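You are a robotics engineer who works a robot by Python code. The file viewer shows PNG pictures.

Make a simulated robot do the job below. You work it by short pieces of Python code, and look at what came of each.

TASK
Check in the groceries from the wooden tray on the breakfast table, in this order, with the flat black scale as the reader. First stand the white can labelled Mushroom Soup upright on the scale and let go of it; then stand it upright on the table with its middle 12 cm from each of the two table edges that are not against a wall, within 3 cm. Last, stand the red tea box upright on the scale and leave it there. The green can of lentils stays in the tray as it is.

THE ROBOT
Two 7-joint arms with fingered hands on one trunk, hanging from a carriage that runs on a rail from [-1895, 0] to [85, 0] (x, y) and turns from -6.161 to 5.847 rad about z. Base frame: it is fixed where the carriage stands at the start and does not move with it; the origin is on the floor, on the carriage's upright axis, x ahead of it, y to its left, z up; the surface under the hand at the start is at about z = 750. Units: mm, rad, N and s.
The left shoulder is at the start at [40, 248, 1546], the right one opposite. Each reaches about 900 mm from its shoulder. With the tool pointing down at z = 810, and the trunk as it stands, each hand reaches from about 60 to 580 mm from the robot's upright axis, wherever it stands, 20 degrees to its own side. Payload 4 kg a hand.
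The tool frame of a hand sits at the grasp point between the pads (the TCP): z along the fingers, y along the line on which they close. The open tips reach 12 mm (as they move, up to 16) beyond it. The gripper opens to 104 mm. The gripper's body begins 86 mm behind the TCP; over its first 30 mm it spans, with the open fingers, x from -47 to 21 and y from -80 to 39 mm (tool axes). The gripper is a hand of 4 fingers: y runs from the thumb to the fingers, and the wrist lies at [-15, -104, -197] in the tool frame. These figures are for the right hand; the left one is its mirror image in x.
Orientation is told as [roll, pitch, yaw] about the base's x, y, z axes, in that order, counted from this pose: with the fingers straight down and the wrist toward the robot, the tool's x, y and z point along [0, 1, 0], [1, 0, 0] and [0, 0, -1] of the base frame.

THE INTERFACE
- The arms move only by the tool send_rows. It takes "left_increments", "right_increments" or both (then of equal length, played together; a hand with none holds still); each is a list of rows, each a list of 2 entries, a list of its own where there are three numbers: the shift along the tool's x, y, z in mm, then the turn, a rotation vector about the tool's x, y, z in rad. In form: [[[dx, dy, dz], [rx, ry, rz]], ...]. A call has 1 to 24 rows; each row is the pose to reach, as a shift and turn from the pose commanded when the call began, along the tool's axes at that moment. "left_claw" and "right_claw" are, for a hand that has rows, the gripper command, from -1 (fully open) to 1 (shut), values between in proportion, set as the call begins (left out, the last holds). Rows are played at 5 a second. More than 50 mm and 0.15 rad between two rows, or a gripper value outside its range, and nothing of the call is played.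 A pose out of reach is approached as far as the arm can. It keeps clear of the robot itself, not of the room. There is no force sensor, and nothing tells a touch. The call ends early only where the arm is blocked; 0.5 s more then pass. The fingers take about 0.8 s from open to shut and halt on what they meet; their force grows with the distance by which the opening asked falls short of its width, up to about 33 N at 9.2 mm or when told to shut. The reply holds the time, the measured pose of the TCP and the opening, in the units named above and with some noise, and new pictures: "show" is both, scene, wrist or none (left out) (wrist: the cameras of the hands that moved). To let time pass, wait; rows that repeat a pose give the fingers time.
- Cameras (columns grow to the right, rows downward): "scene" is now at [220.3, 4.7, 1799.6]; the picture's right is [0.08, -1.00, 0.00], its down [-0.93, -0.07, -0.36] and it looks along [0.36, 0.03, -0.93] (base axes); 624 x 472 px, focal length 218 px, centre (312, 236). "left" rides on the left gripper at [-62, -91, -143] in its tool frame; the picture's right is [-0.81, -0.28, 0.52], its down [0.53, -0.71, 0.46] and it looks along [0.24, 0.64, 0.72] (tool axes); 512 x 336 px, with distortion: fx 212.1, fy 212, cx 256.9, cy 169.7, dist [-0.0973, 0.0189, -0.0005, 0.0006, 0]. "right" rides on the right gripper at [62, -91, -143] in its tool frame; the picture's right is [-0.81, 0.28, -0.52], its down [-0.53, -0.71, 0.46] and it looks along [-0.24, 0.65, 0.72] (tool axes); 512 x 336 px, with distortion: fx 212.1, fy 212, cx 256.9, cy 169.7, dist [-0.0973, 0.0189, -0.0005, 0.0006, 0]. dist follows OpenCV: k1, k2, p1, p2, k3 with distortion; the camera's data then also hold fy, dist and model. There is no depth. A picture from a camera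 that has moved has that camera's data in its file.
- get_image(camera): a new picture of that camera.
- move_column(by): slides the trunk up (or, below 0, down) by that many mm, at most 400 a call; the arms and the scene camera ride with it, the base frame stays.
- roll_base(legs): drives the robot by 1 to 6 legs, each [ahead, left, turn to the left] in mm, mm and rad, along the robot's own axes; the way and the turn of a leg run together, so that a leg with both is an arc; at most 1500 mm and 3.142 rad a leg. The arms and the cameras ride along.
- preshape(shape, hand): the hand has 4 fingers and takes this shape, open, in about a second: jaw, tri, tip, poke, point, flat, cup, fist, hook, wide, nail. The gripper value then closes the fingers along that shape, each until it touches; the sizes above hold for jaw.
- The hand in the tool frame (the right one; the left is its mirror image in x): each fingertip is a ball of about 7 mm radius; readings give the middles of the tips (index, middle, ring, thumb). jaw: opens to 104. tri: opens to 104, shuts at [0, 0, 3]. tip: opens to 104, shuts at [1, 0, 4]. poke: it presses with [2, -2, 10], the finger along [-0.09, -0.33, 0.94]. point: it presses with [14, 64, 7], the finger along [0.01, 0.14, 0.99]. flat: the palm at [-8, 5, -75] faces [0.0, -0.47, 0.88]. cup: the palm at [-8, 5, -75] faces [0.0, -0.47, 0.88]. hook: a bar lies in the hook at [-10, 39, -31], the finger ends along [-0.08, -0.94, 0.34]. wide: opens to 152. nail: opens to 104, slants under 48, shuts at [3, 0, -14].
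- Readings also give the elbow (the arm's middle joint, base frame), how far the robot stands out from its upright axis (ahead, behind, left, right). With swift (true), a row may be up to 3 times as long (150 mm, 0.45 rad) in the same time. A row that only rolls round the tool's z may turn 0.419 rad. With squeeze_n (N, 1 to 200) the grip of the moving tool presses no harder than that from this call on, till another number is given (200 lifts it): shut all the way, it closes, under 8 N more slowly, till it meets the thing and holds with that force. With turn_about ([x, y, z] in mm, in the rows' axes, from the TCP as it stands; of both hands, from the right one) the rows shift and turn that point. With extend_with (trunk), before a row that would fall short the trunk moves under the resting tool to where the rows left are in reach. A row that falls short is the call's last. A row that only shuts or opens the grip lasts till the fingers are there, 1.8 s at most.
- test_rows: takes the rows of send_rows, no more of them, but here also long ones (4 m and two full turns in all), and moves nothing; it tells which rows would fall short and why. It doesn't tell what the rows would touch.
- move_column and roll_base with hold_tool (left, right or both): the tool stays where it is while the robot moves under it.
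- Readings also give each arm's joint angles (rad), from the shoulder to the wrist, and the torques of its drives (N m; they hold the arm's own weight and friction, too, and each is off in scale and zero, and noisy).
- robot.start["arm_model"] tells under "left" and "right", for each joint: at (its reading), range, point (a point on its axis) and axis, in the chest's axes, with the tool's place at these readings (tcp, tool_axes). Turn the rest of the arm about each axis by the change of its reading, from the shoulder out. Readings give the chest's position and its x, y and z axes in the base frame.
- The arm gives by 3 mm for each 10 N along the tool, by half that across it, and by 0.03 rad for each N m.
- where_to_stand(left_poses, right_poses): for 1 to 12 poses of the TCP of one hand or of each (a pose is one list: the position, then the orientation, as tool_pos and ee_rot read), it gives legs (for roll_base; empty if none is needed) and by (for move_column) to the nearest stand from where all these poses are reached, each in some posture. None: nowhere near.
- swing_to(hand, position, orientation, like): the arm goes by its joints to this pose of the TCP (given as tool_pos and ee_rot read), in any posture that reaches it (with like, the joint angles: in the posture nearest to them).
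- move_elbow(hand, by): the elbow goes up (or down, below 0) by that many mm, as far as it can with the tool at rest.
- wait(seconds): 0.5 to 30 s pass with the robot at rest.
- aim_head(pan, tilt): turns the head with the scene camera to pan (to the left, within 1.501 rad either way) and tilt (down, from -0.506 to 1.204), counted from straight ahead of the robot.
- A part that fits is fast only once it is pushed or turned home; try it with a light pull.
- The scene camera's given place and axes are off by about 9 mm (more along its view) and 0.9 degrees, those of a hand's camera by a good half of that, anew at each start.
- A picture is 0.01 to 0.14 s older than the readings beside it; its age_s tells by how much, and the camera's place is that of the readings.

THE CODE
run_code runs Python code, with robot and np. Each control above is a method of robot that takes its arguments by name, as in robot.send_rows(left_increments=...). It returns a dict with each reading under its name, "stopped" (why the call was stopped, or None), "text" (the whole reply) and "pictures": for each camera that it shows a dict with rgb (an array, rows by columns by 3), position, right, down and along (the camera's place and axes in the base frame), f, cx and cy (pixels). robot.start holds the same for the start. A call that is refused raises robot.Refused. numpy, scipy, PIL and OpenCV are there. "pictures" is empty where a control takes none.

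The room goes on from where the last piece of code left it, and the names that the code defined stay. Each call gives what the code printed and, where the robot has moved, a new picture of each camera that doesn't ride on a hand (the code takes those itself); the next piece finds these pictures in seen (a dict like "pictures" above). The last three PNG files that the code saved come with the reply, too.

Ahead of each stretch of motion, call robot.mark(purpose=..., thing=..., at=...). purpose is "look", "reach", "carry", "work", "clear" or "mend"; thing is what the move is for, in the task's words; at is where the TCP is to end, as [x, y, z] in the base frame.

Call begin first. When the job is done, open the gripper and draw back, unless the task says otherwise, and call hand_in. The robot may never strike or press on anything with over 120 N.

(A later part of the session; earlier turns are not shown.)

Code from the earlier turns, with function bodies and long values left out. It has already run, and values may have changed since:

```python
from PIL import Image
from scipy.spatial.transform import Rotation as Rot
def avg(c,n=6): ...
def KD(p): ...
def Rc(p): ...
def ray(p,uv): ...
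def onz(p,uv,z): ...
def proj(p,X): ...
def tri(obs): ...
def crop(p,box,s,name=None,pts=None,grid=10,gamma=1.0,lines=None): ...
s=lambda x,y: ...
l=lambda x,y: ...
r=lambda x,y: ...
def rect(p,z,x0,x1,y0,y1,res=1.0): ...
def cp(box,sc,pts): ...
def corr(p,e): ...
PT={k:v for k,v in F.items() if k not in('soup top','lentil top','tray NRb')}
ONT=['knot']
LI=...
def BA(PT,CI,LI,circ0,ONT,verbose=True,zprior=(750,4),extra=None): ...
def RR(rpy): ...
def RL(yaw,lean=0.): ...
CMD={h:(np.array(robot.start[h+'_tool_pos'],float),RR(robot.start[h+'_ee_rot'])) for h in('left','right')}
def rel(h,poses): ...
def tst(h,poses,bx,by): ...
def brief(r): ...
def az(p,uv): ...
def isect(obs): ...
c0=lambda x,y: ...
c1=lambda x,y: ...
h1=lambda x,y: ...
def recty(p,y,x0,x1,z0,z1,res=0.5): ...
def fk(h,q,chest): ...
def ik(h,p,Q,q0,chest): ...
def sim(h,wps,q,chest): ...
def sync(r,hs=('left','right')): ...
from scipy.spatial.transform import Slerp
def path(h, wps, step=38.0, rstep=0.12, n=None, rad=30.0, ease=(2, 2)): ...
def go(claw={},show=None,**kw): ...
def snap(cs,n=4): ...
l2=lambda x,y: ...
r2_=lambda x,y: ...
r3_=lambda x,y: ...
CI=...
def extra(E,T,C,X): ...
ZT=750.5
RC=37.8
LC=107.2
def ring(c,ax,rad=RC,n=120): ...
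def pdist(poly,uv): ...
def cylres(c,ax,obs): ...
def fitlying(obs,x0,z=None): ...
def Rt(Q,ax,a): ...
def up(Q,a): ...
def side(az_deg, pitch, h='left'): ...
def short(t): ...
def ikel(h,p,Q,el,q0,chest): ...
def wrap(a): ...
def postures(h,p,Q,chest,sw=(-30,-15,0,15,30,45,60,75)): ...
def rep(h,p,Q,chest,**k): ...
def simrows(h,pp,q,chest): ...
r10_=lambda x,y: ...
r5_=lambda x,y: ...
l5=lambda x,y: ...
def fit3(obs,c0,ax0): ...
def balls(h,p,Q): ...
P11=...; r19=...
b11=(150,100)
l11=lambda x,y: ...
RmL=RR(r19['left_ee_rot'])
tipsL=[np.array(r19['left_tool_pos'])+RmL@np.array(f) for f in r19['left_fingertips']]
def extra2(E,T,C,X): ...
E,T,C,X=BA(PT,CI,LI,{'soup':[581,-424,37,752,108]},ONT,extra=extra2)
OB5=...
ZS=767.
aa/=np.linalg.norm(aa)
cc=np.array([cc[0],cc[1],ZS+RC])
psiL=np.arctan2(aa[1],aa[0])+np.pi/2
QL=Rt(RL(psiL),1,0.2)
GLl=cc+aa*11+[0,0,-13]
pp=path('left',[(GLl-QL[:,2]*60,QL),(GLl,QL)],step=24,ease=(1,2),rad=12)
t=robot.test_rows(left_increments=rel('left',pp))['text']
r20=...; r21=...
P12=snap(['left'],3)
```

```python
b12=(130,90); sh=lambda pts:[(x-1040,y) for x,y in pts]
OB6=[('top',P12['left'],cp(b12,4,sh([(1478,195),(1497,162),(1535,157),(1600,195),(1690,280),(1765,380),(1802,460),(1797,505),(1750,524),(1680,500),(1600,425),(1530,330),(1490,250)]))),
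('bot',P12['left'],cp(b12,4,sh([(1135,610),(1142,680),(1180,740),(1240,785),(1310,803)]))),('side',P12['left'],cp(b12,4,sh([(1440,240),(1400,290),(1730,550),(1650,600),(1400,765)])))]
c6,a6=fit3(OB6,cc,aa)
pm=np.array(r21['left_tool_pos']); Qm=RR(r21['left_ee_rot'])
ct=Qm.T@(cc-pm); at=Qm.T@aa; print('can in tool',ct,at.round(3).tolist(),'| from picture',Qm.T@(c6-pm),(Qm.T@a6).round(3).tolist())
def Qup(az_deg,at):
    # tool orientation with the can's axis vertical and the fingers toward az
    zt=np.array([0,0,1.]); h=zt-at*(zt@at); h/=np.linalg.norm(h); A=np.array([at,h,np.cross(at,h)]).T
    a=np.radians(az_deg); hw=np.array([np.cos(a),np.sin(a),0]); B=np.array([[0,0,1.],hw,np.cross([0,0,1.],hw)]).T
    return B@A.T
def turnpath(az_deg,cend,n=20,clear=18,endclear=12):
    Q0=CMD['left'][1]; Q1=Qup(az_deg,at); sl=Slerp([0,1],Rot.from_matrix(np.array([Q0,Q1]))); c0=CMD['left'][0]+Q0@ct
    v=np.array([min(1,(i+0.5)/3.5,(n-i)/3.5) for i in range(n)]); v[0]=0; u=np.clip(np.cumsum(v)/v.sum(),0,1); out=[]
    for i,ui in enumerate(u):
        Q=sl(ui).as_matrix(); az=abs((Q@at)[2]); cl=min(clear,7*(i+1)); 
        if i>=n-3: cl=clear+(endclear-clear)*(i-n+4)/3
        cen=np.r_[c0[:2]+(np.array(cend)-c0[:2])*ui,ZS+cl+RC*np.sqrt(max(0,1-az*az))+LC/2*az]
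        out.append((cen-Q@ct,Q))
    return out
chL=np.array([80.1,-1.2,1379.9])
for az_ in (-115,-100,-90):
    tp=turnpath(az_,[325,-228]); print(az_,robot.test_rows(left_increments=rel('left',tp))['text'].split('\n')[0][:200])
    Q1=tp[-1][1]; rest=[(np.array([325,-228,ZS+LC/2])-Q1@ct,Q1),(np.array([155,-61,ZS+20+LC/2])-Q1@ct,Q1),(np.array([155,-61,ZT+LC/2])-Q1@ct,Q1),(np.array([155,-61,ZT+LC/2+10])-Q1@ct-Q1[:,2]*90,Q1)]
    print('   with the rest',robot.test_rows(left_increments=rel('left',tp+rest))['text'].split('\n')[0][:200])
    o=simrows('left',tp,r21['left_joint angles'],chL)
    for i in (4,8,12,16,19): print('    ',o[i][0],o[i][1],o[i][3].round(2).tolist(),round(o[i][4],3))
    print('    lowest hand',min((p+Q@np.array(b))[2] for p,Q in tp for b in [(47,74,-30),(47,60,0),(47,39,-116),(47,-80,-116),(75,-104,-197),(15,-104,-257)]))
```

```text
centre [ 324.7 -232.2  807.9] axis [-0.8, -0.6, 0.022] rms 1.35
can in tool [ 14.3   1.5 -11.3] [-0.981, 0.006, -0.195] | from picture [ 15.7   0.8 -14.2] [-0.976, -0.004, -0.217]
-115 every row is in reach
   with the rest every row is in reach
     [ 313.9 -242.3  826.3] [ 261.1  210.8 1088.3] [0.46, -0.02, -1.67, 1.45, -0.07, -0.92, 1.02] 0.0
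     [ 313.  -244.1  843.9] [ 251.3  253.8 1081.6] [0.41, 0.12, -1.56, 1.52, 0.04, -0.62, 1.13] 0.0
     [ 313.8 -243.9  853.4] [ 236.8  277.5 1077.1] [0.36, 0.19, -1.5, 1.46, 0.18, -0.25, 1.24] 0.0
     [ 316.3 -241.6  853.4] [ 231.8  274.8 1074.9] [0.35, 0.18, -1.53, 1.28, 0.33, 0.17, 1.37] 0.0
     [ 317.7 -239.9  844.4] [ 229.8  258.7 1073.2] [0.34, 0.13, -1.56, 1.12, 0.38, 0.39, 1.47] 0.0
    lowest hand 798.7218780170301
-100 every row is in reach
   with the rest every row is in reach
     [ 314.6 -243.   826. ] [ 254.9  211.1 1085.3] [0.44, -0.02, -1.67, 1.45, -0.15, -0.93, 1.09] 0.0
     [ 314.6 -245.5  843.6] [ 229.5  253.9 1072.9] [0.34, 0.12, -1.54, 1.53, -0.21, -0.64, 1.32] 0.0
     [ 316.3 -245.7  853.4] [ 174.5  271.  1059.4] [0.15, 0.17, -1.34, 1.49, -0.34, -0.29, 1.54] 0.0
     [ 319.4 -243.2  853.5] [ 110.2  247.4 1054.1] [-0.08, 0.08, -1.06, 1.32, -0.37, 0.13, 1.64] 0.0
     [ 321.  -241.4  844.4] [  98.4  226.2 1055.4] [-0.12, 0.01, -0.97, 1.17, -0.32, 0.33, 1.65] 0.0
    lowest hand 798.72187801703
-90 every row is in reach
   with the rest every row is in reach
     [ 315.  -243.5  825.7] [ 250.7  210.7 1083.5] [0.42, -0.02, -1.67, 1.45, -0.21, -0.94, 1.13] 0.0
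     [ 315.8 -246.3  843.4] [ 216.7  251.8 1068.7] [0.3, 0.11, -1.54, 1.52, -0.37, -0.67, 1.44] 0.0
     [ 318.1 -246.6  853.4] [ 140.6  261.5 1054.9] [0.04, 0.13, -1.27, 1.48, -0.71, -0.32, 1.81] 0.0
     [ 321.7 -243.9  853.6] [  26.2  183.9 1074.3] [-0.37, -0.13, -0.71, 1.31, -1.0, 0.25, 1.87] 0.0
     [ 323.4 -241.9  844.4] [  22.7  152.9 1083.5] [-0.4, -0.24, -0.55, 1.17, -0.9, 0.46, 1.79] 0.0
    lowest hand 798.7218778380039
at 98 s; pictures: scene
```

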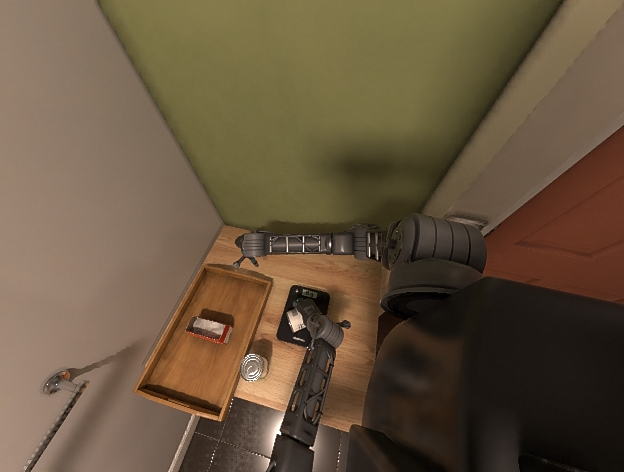

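```python
ct=np.array([15.,1.1,-12.8]); at=np.array([-0.979,0.001,-0.205]); at/=np.linalg.norm(at)
AZ=-106; tp=turnpath(AZ,[325,-228]); Q1=tp[-1][1]
t=robot.test_rows(left_increments=rel('left',tp))['text']; print(t)
if 'every row' in t:
    robot.mark(purpose='carry',thing='white can labelled Mushroom Soup, upright onto the scale',at=(np.array([325,-228,ZS+LC/2])-Q1@ct).round().tolist())
    r22=go(left=tp); print(r22['left_fingertips'],r22['left_joint torques'])
    P13=snap(['left','scene'],3)
    pm=np.array(r22['left_tool_pos']); Qm=RR(r22['left_ee_rot']); cp_=pm+Qm@ct; ap_=Qm@at; print(cp_,ap_.round(3).tolist())
    q=corr(P13['left'],E['left'])
    crop(P13['left'],(130,60,430,336),4,'l.png',pts=proj(q,np.vstack([ring(cp_+ap_*LC/2,ap_,n=36),ring(cp_-ap_*LC/2,ap_,n=36)])),gamma=0.8,grid=20)
    crop(P13['scene'],(230,270,390,440),6,'s.png',gamma=0.8)
```

```text
every row is in reach
left fingertips at the last pose, as now bent (base frame): [[354.0, -258.0, 849.0], [356.0, -255.0, 833.0], [360.0, -249.0, 818.0], [283.0, -236.0, 846.0]]
stopped None t 105.8
left [318.9, -243.9, 844.1] [-1.365, 0.001, -0.287] open 55.2 elbow [166.3, 252.4, 1055.1] q [0.112, 0.11, -1.286, 1.171, 0.202, 0.304, 1.403]
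right [600.0, -400.6, 864.4] [0.001, 0.004, -0.597] open 94.9 elbow [161.5, -423.8, 1103.9] q [0.044, 0.585, -0.251, 1.625, 0.059, -1.114, 0.972]
[79.3, -0.1, -0.003] [80.1, -1.2, 1379.4] [583.0, 94.0, 332.0, 497.0]
[[-6.0, 37.8, 4.7], [11.5, 37.9, 4.2], [28.3, 41.5, 0.3], [-0.8, -37.5, 3.5]] [3.53, -9.15, 0.61, 11.31, 0.04, 2.71, -0.07]
[ 324.4 -229.3  832. ] [0.002, 0.0, 1.0]
at 109 s; pictures: scene, l.png, s.png
```

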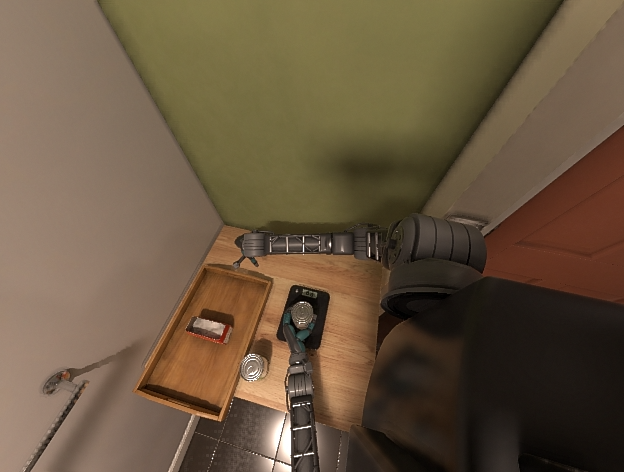

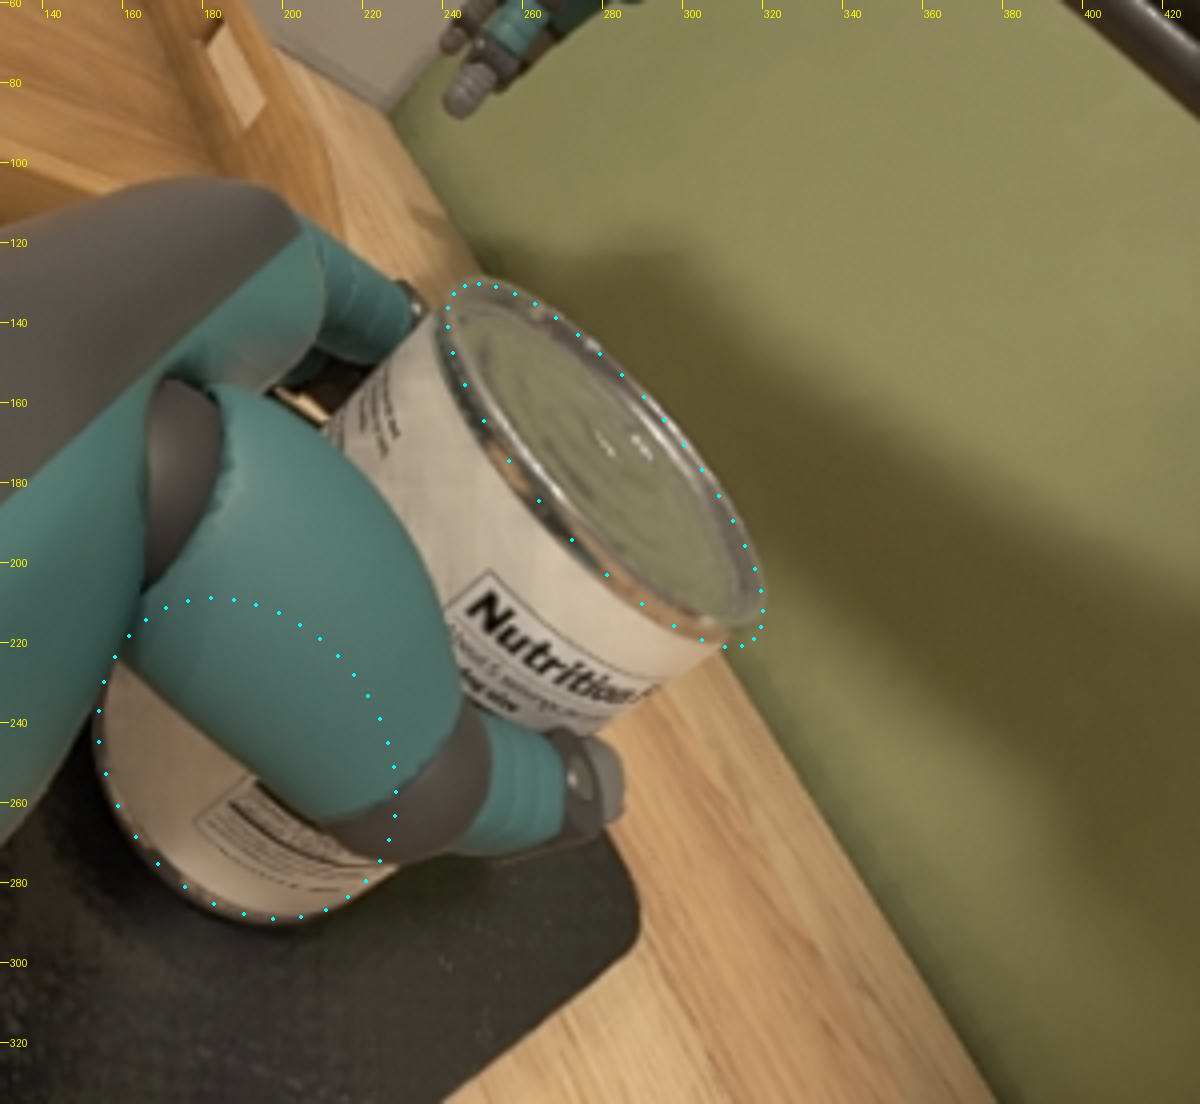

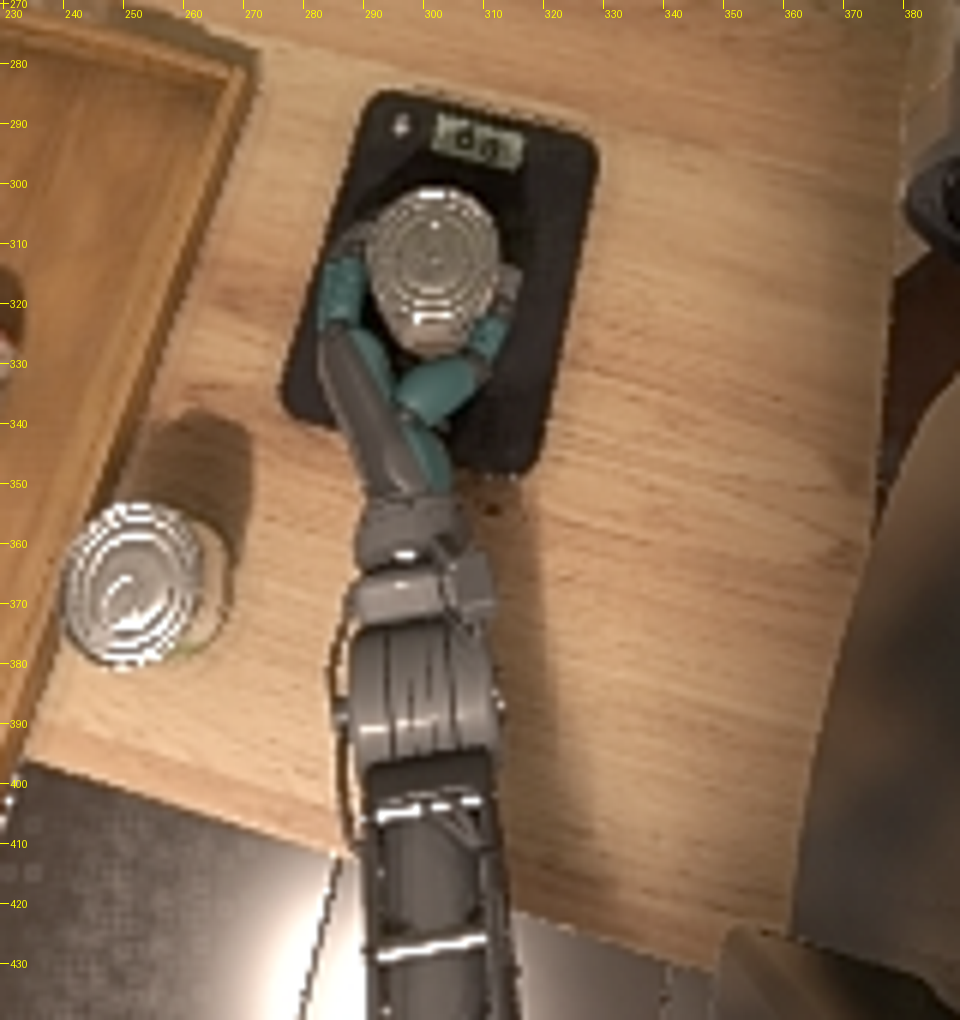

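```python
PS=CMD['left'][0]+[0,0,-12.5]; fw=np.array([np.cos(np.radians(AZ)),np.sin(np.radians(AZ)),0])
r23=go(left=path('left',[(PS,Q1)],n=3,ease=(0,2)),show='both')
robot.mark(purpose='clear',thing='white can labelled Mushroom Soup, let go on the scale',at=(PS-fw*50).round().tolist())
r24=go(left=[CMD['left']]*2,claw={'left':-1},show='wrist'); print(r24['left_fingertips'])
if min(abs(f[1]) for f in r24['left_fingertips'])>52:
    r25=go(left=path('left',[(PS-fw*50,Q1)],n=4,ease=(1,2)))
    robot.wait(seconds=1.5)
P14=snap(['left','scene'],3)
crop(P14['left'],(130,60,430,336),4,'l.png',gamma=0.8,grid=20)
Image.fromarray(np.hstack([np.array(crop(p,(270,275,340,355),10,gamma=0.7,grid=10)) for p in (r23['pictures']['scene'],P14['scene'])])).save('s.png')
```

```text
stopped None t 111.5
left [319.7, -243.9, 836.2] [-1.368, -0.007, -0.286] open 55.0 elbow [167.0, 246.2, 1055.8] q [0.119, 0.087, -1.293, 1.112, 0.201, 0.347, 1.405]
right [600.2, -400.5, 864.5] [0.001, 0.002, -0.597] open 94.9 elbow [161.1, -419.7, 1104.9] q [0.044, 0.585, -0.251, 1.625, 0.059, -1.114, 0.972]
[79.3, -0.1, -0.003] [80.2, -1.1, 1379.6] [583.0, 94.0, 325.0, 496.0]
stopped None t 113.4
left [319.7, -243.0, 833.0] [-1.363, 0.001, -0.286] open 98.9 elbow [170.1, 246.3, 1055.2] q [0.122, 0.086, -1.295, 1.105, 0.201, 0.346, 1.408]
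right [600.2, -400.8, 864.6] [0.001, 0.002, -0.597] open 94.9 elbow [160.0, -422.7, 1103.1] q [0.044, 0.585, -0.251, 1.625, 0.059, -1.114, 0.972]
[79.3, -0.1, -0.003] [80.2, -1.3, 1379.4] [583.0, 94.0, 324.0, 497.0]
[[-5.7, 56.7, 3.7], [11.2, 59.1, 4.4], [27.4, 58.8, -0.1], [0.4, -60.7, 1.2]]
stopped None t 115.0
left [332.5, -193.7, 831.9] [-1.363, 0.001, -0.286] open 98.9 elbow [176.1, 287.5, 1058.5] q [0.148, 0.216, -1.312, 1.204, 0.216, 0.361, 1.457]
right [600.2, -400.5, 864.5] [0.001, 0.004, -0.597] open 94.9 elbow [160.0, -422.7, 1103.1] q [0.044, 0.585, -0.251, 1.625, 0.059, -1.114, 0.972]
[79.3, -0.1, -0.003] [80.2, -1.2, 1379.4] [583.0, 94.0, 367.0, 497.0]
at 120 s; pictures: scene, l.png, s.png
```

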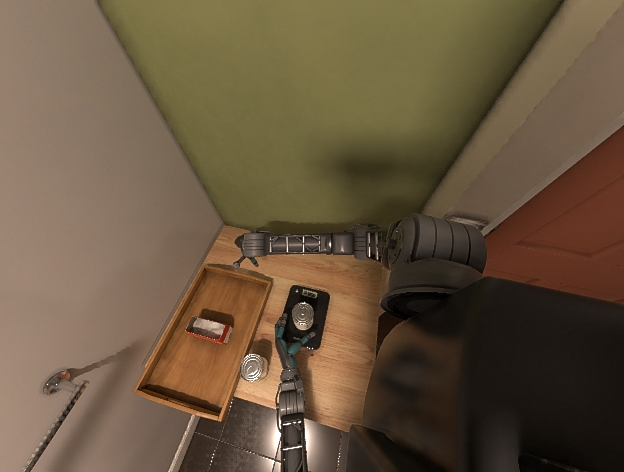

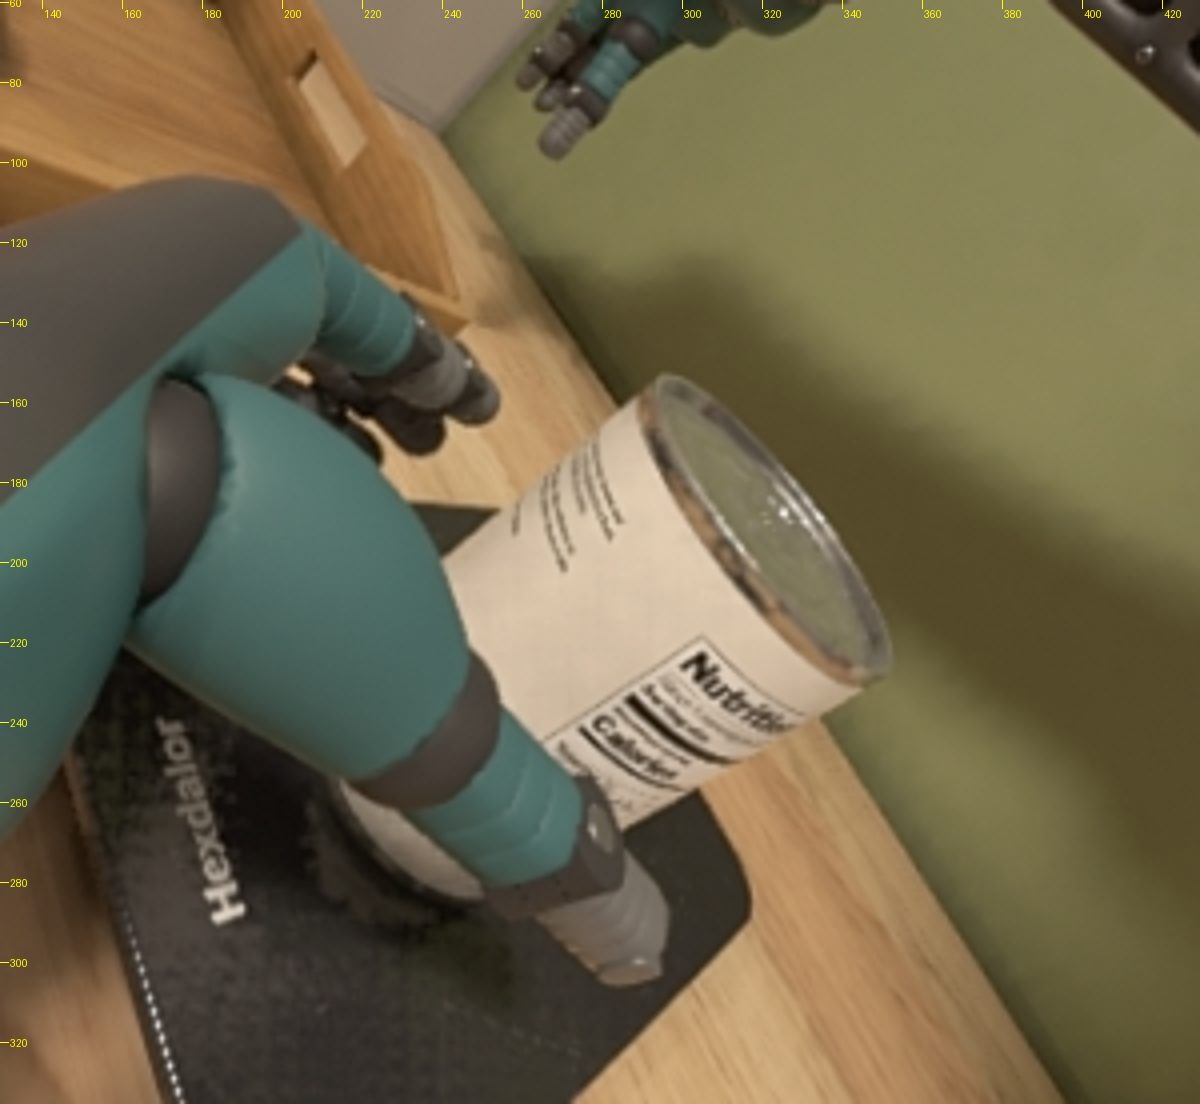

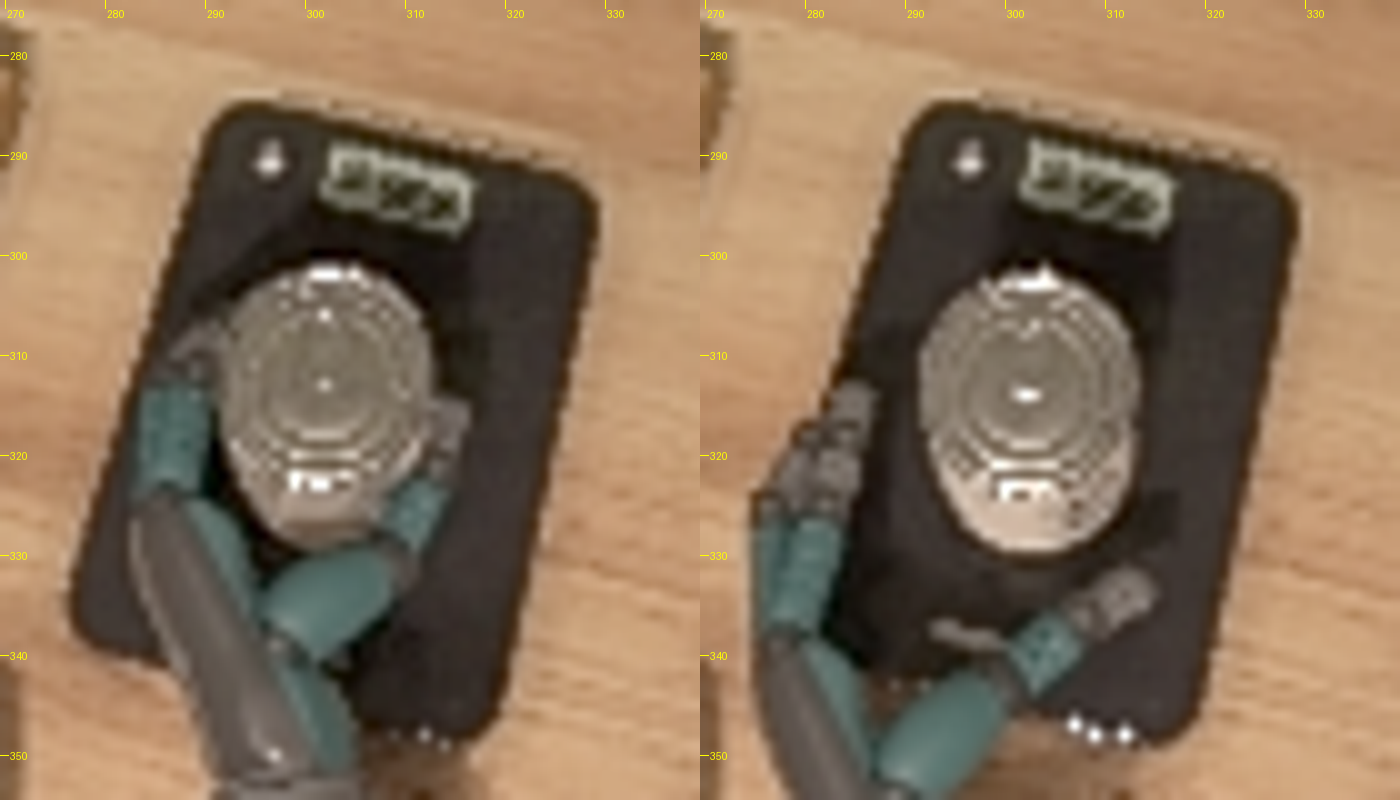

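```python
b14=(130,60)
OB7=[('top',P14['left'],cp(b14,4,[(640,398),(660,374),(700,388),(770,445),(840,535),(885,620),(890,668),(868,686),(815,668),(750,605),(690,515),(650,445)])),
('side',P14['left'],cp(b14,4,[(600,433),(500,510),(450,552),(820,715),(720,776),(640,822)])),('bot',P14['left'],cp(b14,4,[(345,812),(385,862),(440,897)]))]
c7,a7=fit3(OB7,[325,-228,821],[0,0,1.])
print('expected',PS+Q1@ct)
G2=PS+[0,0,2]
robot.mark(purpose='reach',thing='white can labelled Mushroom Soup',at=G2.round().tolist())
if np.linalg.norm((c7-(PS+Q1@ct))[:2])<7:
    r26=go(left=path('left',[(G2,Q1)],n=4,ease=(1,2)))
    r27=go(left=[CMD['left']]*4,claw={'left':1},show='wrist'); print(r27['left_fingertips'])
    crop(r27['pictures']['left'],(130,60,430,336),4,'l.png',gamma=0.8,grid=20)
```

```text
centre [ 324.5 -227.4  824.3] axis [-0.02, 0.064, 0.998] rms 0.59
expected [ 325.  -228.   820.1]
stopped None t 121.4
left [319.4, -244.5, 834.9] [-1.363, 0.001, -0.286] open 98.9 elbow [165.8, 246.6, 1056.0] q [0.122, 0.089, -1.297, 1.114, 0.208, 0.339, 1.403]
right [600.2, -400.7, 864.6] [0.001, 0.002, -0.597] open 94.9 elbow [160.0, -422.7, 1103.1] q [0.044, 0.585, -0.251, 1.625, 0.059, -1.114, 0.972]
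[79.3, -0.1, -0.003] [80.2, -1.3, 1379.4] [583.0, 94.0, 325.0, 497.0]
stopped None t 124.2
left [319.8, -244.3, 835.4] [-1.365, 0.001, -0.287] open 82.6 elbow [167.7, 248.5, 1056.2] q [0.122, 0.091, -1.299, 1.117, 0.209, 0.337, 1.405]
right [600.4, -400.8, 864.6] [0.001, 0.002, -0.597] open 94.9 elbow [160.0, -422.7, 1103.1] q [0.044, 0.585, -0.251, 1.625, 0.059, -1.114, 0.972]
[79.3, -0.1, -0.003] [80.4, -1.3, 1379.4] [583.0, 94.0, 326.0, 497.0]
[[-5.3, 47.7, 5.5], [10.8, 37.5, 4.5], [28.1, 42.5, -1.1], [-1.0, -41.6, 5.1]]
at 125 s; pictures: scene, l.png
```

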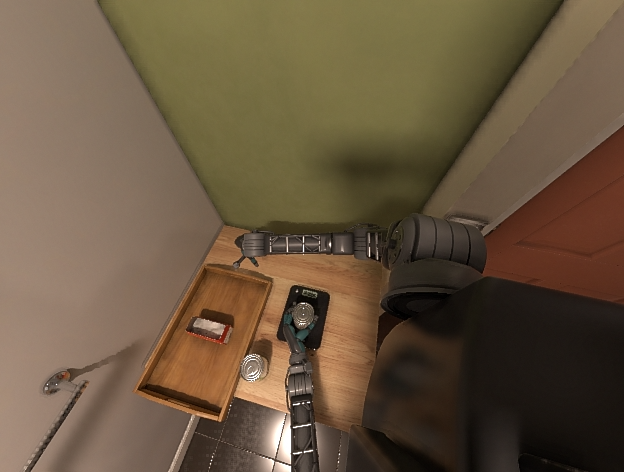

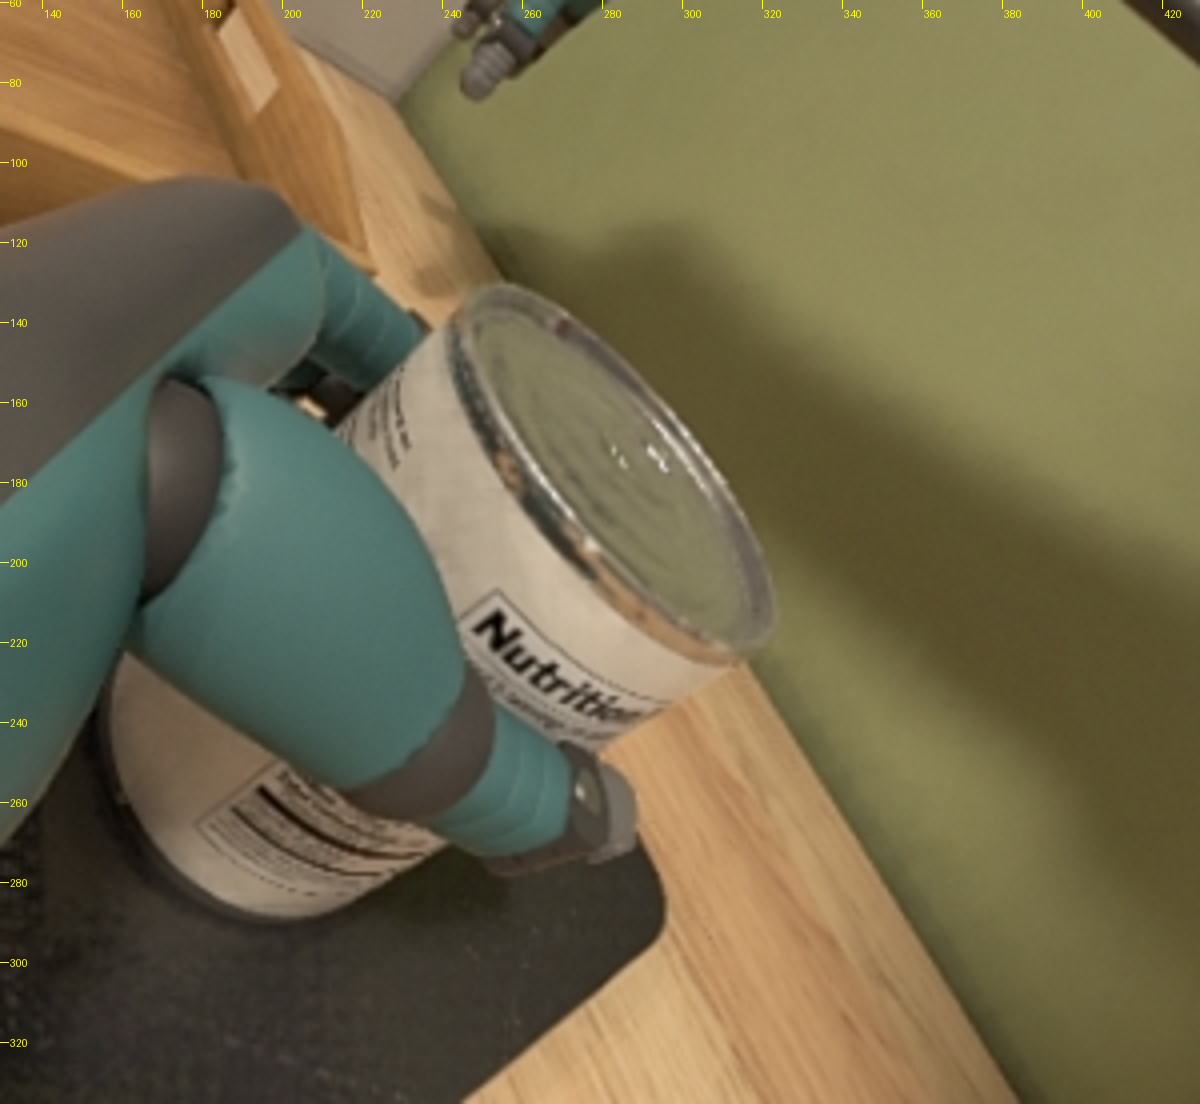

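```python
CT=np.array([T[1]+120,T[3]-120]); print('target',CT)
robot.mark(purpose='carry',thing='white can labelled Mushroom Soup, to 12 cm from the two free table edges',at=(np.array([*CT,ZT+LC/2])-Q1@ct).round().tolist())
r28=go(left=path('left',[(G2+[0,0,14],Q1)],n=3,ease=(1,1)),show='both'); print(r28['left_fingertips'],r28['left_joint torques'])
P15=snap(['left'],3)
Image.fromarray(np.hstack([np.array(crop(p,(140,110,350,320),3,gamma=0.8,grid=20)) for p in (r27['pictures']['left'],r28['pictures']['left'],P15['left'])])).save('a.png')
crop(r28['pictures']['scene'],(270,275,340,355),8,'s.png',gamma=0.7)
```

```text
target [154.9 -60.8]
stopped None t 126.2
left [320.2, -242.9, 847.4] [-1.365, -0.001, -0.287] open 82.3 elbow [168.0, 257.5, 1056.6] q [0.112, 0.117, -1.288, 1.19, 0.211, 0.291, 1.395]
right [600.1, -400.6, 864.6] [0.001, 0.004, -0.597] open 94.9 elbow [160.0, -422.7, 1103.1] q [0.044, 0.585, -0.25, 1.625, 0.059, -1.114, 0.972]
[79.3, -0.1, -0.003] [80.0, 0.4, 1379.7] [583.0, 94.0, 334.0, 497.0]
[[-4.9, 47.8, 5.6], [10.8, 37.5, 4.5], [26.5, 40.7, 0.8], [1.8, -42.2, 3.1]] [3.68, -8.43, 0.85, 11.71, 0.12, 2.48, -0.05]
at 128 s; pictures: scene, a.png, s.png
```

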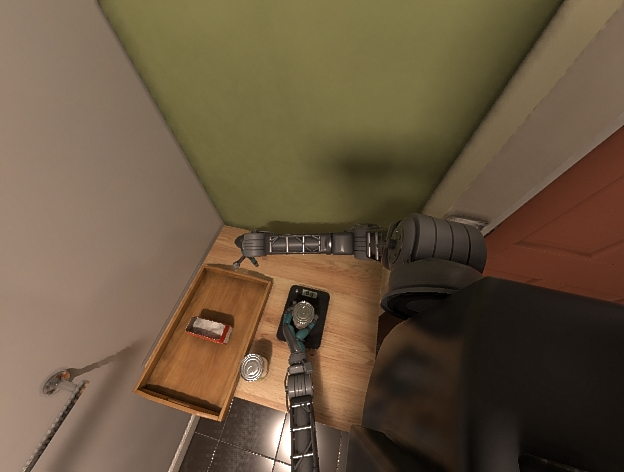

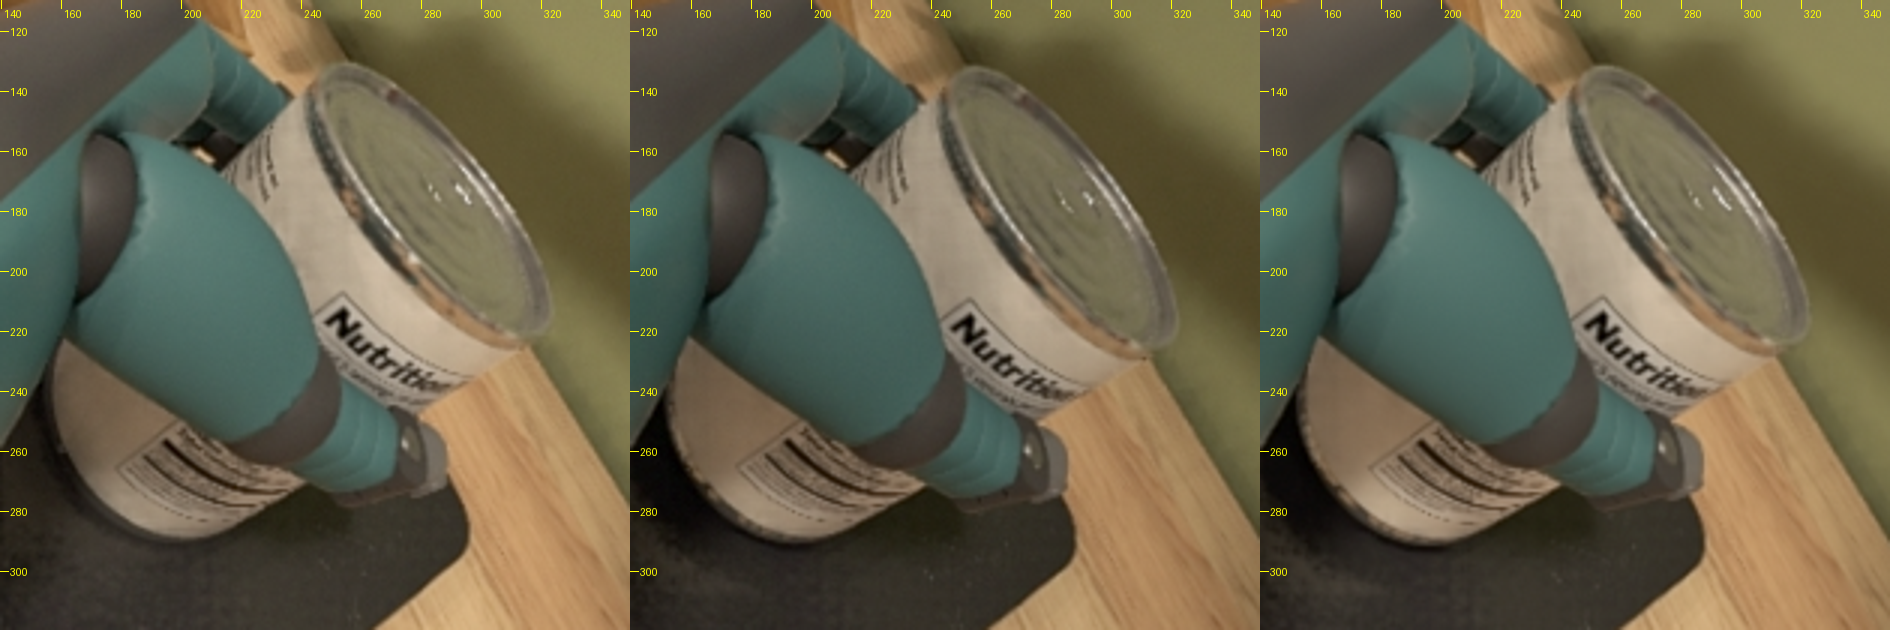

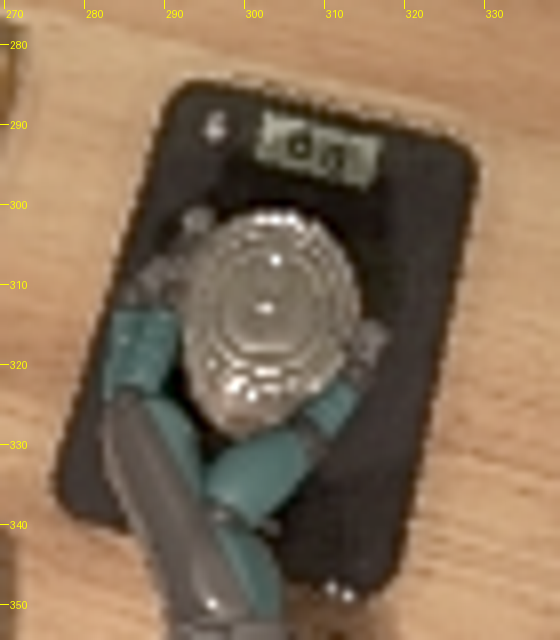

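```python
b15=(140,110)
crop(P15['left'],(140,110,350,320),6,'l.png',gamma=0.8,grid=20)
sh=lambda pts:[(x-1260,y) for x,y in pts]
OB8=[('top',P15['left'],cp(b15,3,sh([(1570,110),(1580,78),(1605,65),(1650,83),(1720,145),(1780,225),(1808,290),(1803,332),(1775,350),(1725,335),(1660,280),(1605,205),(1576,150)]))),
('bot',P15['left'],cp(b15,3,sh([(1297,395),(1305,455),(1340,510),(1390,543),(1440,548)]))),('side',P15['left'],cp(b15,3,sh([(1550,112),(1495,165),(1750,372),(1690,408),(1540,495),(1500,520)])))]
pm=np.array(r28['left_tool_pos']); Qm=RR(r28['left_ee_rot'])
c8,a8=fit3(OB8,pm+Qm@ct,[0,0,1.])
# same fit on the earlier, known-upright picture, to remove the fit's own bias
OB9=[('top',r27['pictures']['left'],cp(b15,3,[(305,105),(318,73),(342,62),(390,80),(460,140),(520,215),(550,280),(546,322),(520,343),(468,328),(403,275),(345,198),(313,145)]))]
print('in tool',Qm.T@(c8-pm),(Qm.T@a8).round(3).tolist(),'before',ct,at.round(3).tolist())
```

```text
centre [ 322.5 -223.7  838.6] axis [-0.03, 0.017, 0.999] rms 1.42
in tool [ 12.5  -3.2 -16.9] [-0.977, -0.033, -0.212] before [ 15.    1.1 -12.8] [-0.979, 0.001, -0.205]
at 128 s; pictures: l.png
```

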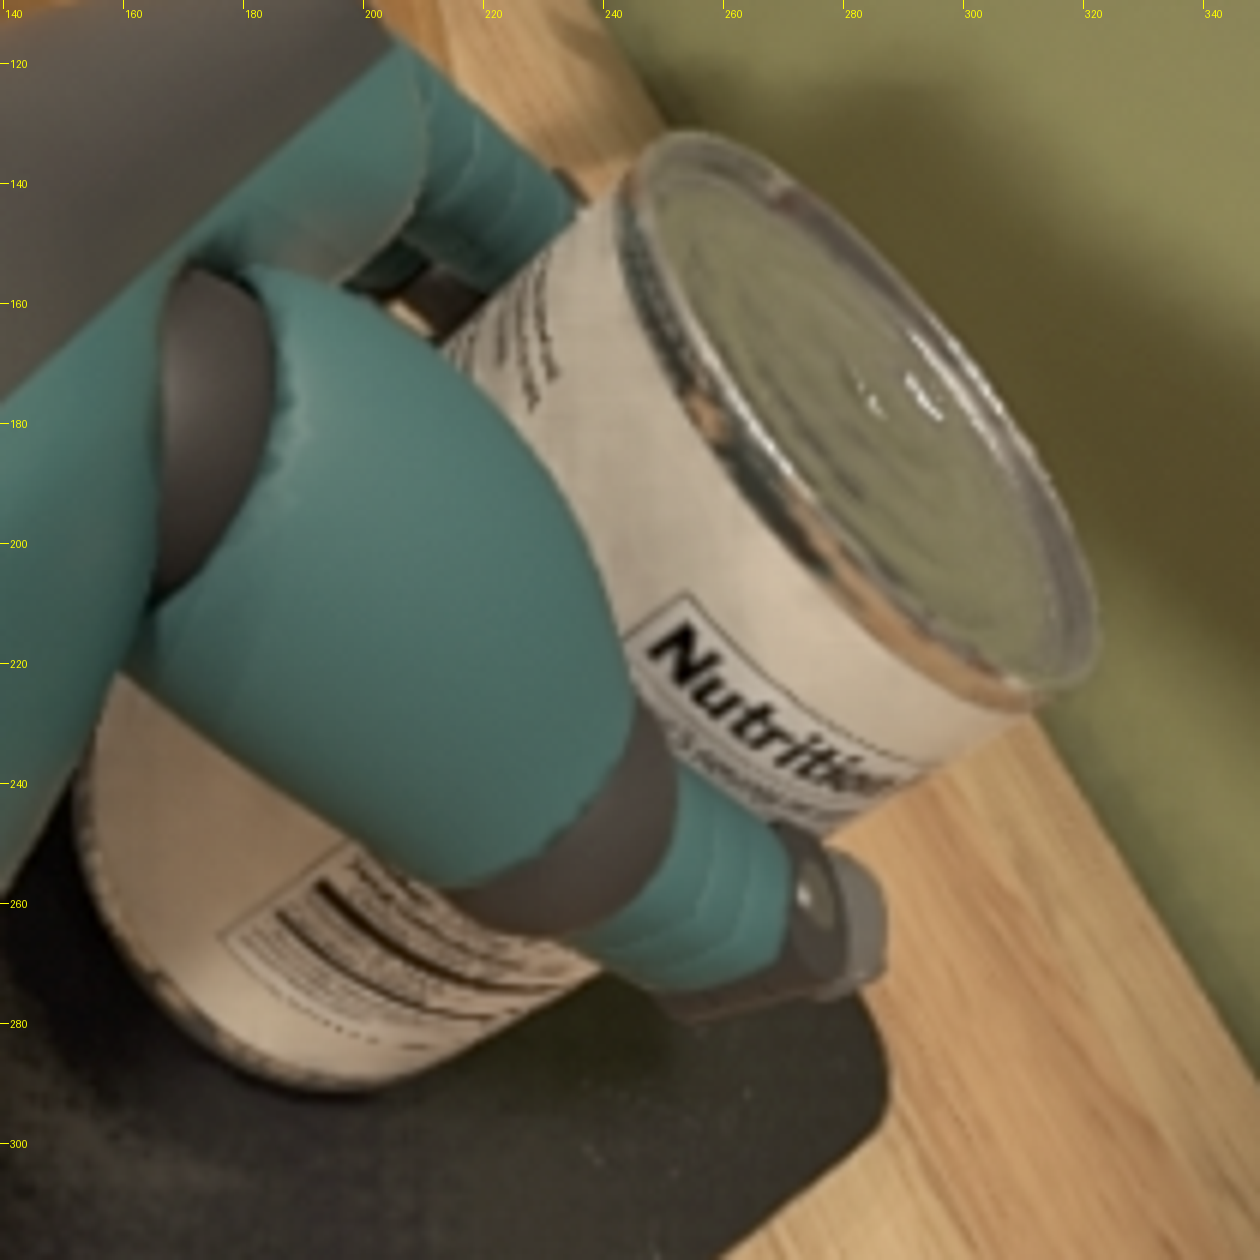

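```python
at2=np.array([-0.978,-0.025,-0.208]); at2/=np.linalg.norm(at2); Q2=Qup(AZ,at2); ct2=np.array([14,-2.5,-15.])
off=(Q2@ct2)[:2]; PC=np.array([*(CT-off),818.5]); print(PC)
pp=path('left',[([290,-213,853],Q1),([PC[0]+8,PC[1]-8,846],Q2),([PC[0],PC[1],832],Q2),(PC,Q2)],step=28,rad=14,ease=(2,4))
t=robot.test_rows(left_increments=rel('left',pp))['text']; print(t,np.array([p for p,_ in pp]))
if 'every row' in t:
    r29=go(left=pp); print(r29['left_fingertips'],r29['left_joint torques'])
    P16=snap(['left','scene'],3)
    q=corr(P16['scene'],E['scene'])
    crop(P16['scene'],(250,300,410,450),7,'s.png',gamma=0.7,pts=proj(q,np.vstack([ring([*CT,ZT+LC],[0,0,1.],n=24),[[T[1],y,ZT] for y in np.arange(59,-400,-40)],[[x,T[3],ZT] for x in np.arange(35,400,40)]])))
    crop(P16['left'],(0,0,512,336),3,'l.png',gamma=0.8,grid=20)
```

```text
[152.8 -78.5 818.5]
every row is in reach
left fingertips at the last pose, as now bent (base frame): [[196.0, -97.0, 821.0], [188.0, -89.0, 806.0], [195.0, -84.0, 790.0], [113.0, -70.0, 819.0]] [[ 313.7 -236.7  849.1]
 [ 301.8 -224.8  851.1]
 [ 283.8 -206.9  852.6]
 [ 265.6 -189.1  851.7]
 [ 247.4 -171.3  850.7]
 [ 229.2 -153.5  849.7]
 [ 211.  -135.7  848.7]
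 [ 192.8 -117.9  847.7]
 [ 174.7 -100.1  846.8]
 [ 161.2  -86.9  842.9]
 [ 154.8  -80.6  832.8]
 [ 152.8  -78.5  823.6]
 [ 152.8  -78.5  818.5]]
stopped None t 133.5
left [152.6, -79.2, 818.8] [-1.359, 0.029, -0.283] open 82.0 elbow [47.7, 387.5, 1094.4] q [-0.288, 0.527, -1.196, 1.482, 0.126, 0.499, 1.279]
right [600.1, -400.6, 864.5] [0.001, 0.002, -0.597] open 94.9 elbow [160.0, -422.7, 1103.1] q [0.044, 0.585, -0.251, 1.625, 0.059, -1.114, 0.972]
[79.3, -0.1, -0.003] [80.1, 0.4, 1379.7] [583.0, 99.0, 467.0, 497.0]
[[-6.4, 47.6, 5.8], [10.9, 37.7, 4.4], [28.1, 41.6, -0.4], [0.1, -41.1, 4.7]] [-2.25, -2.19, -1.59, 10.48, -0.18, 2.4, -0.09]
at 136 s; pictures: scene, s.png, l.png
```

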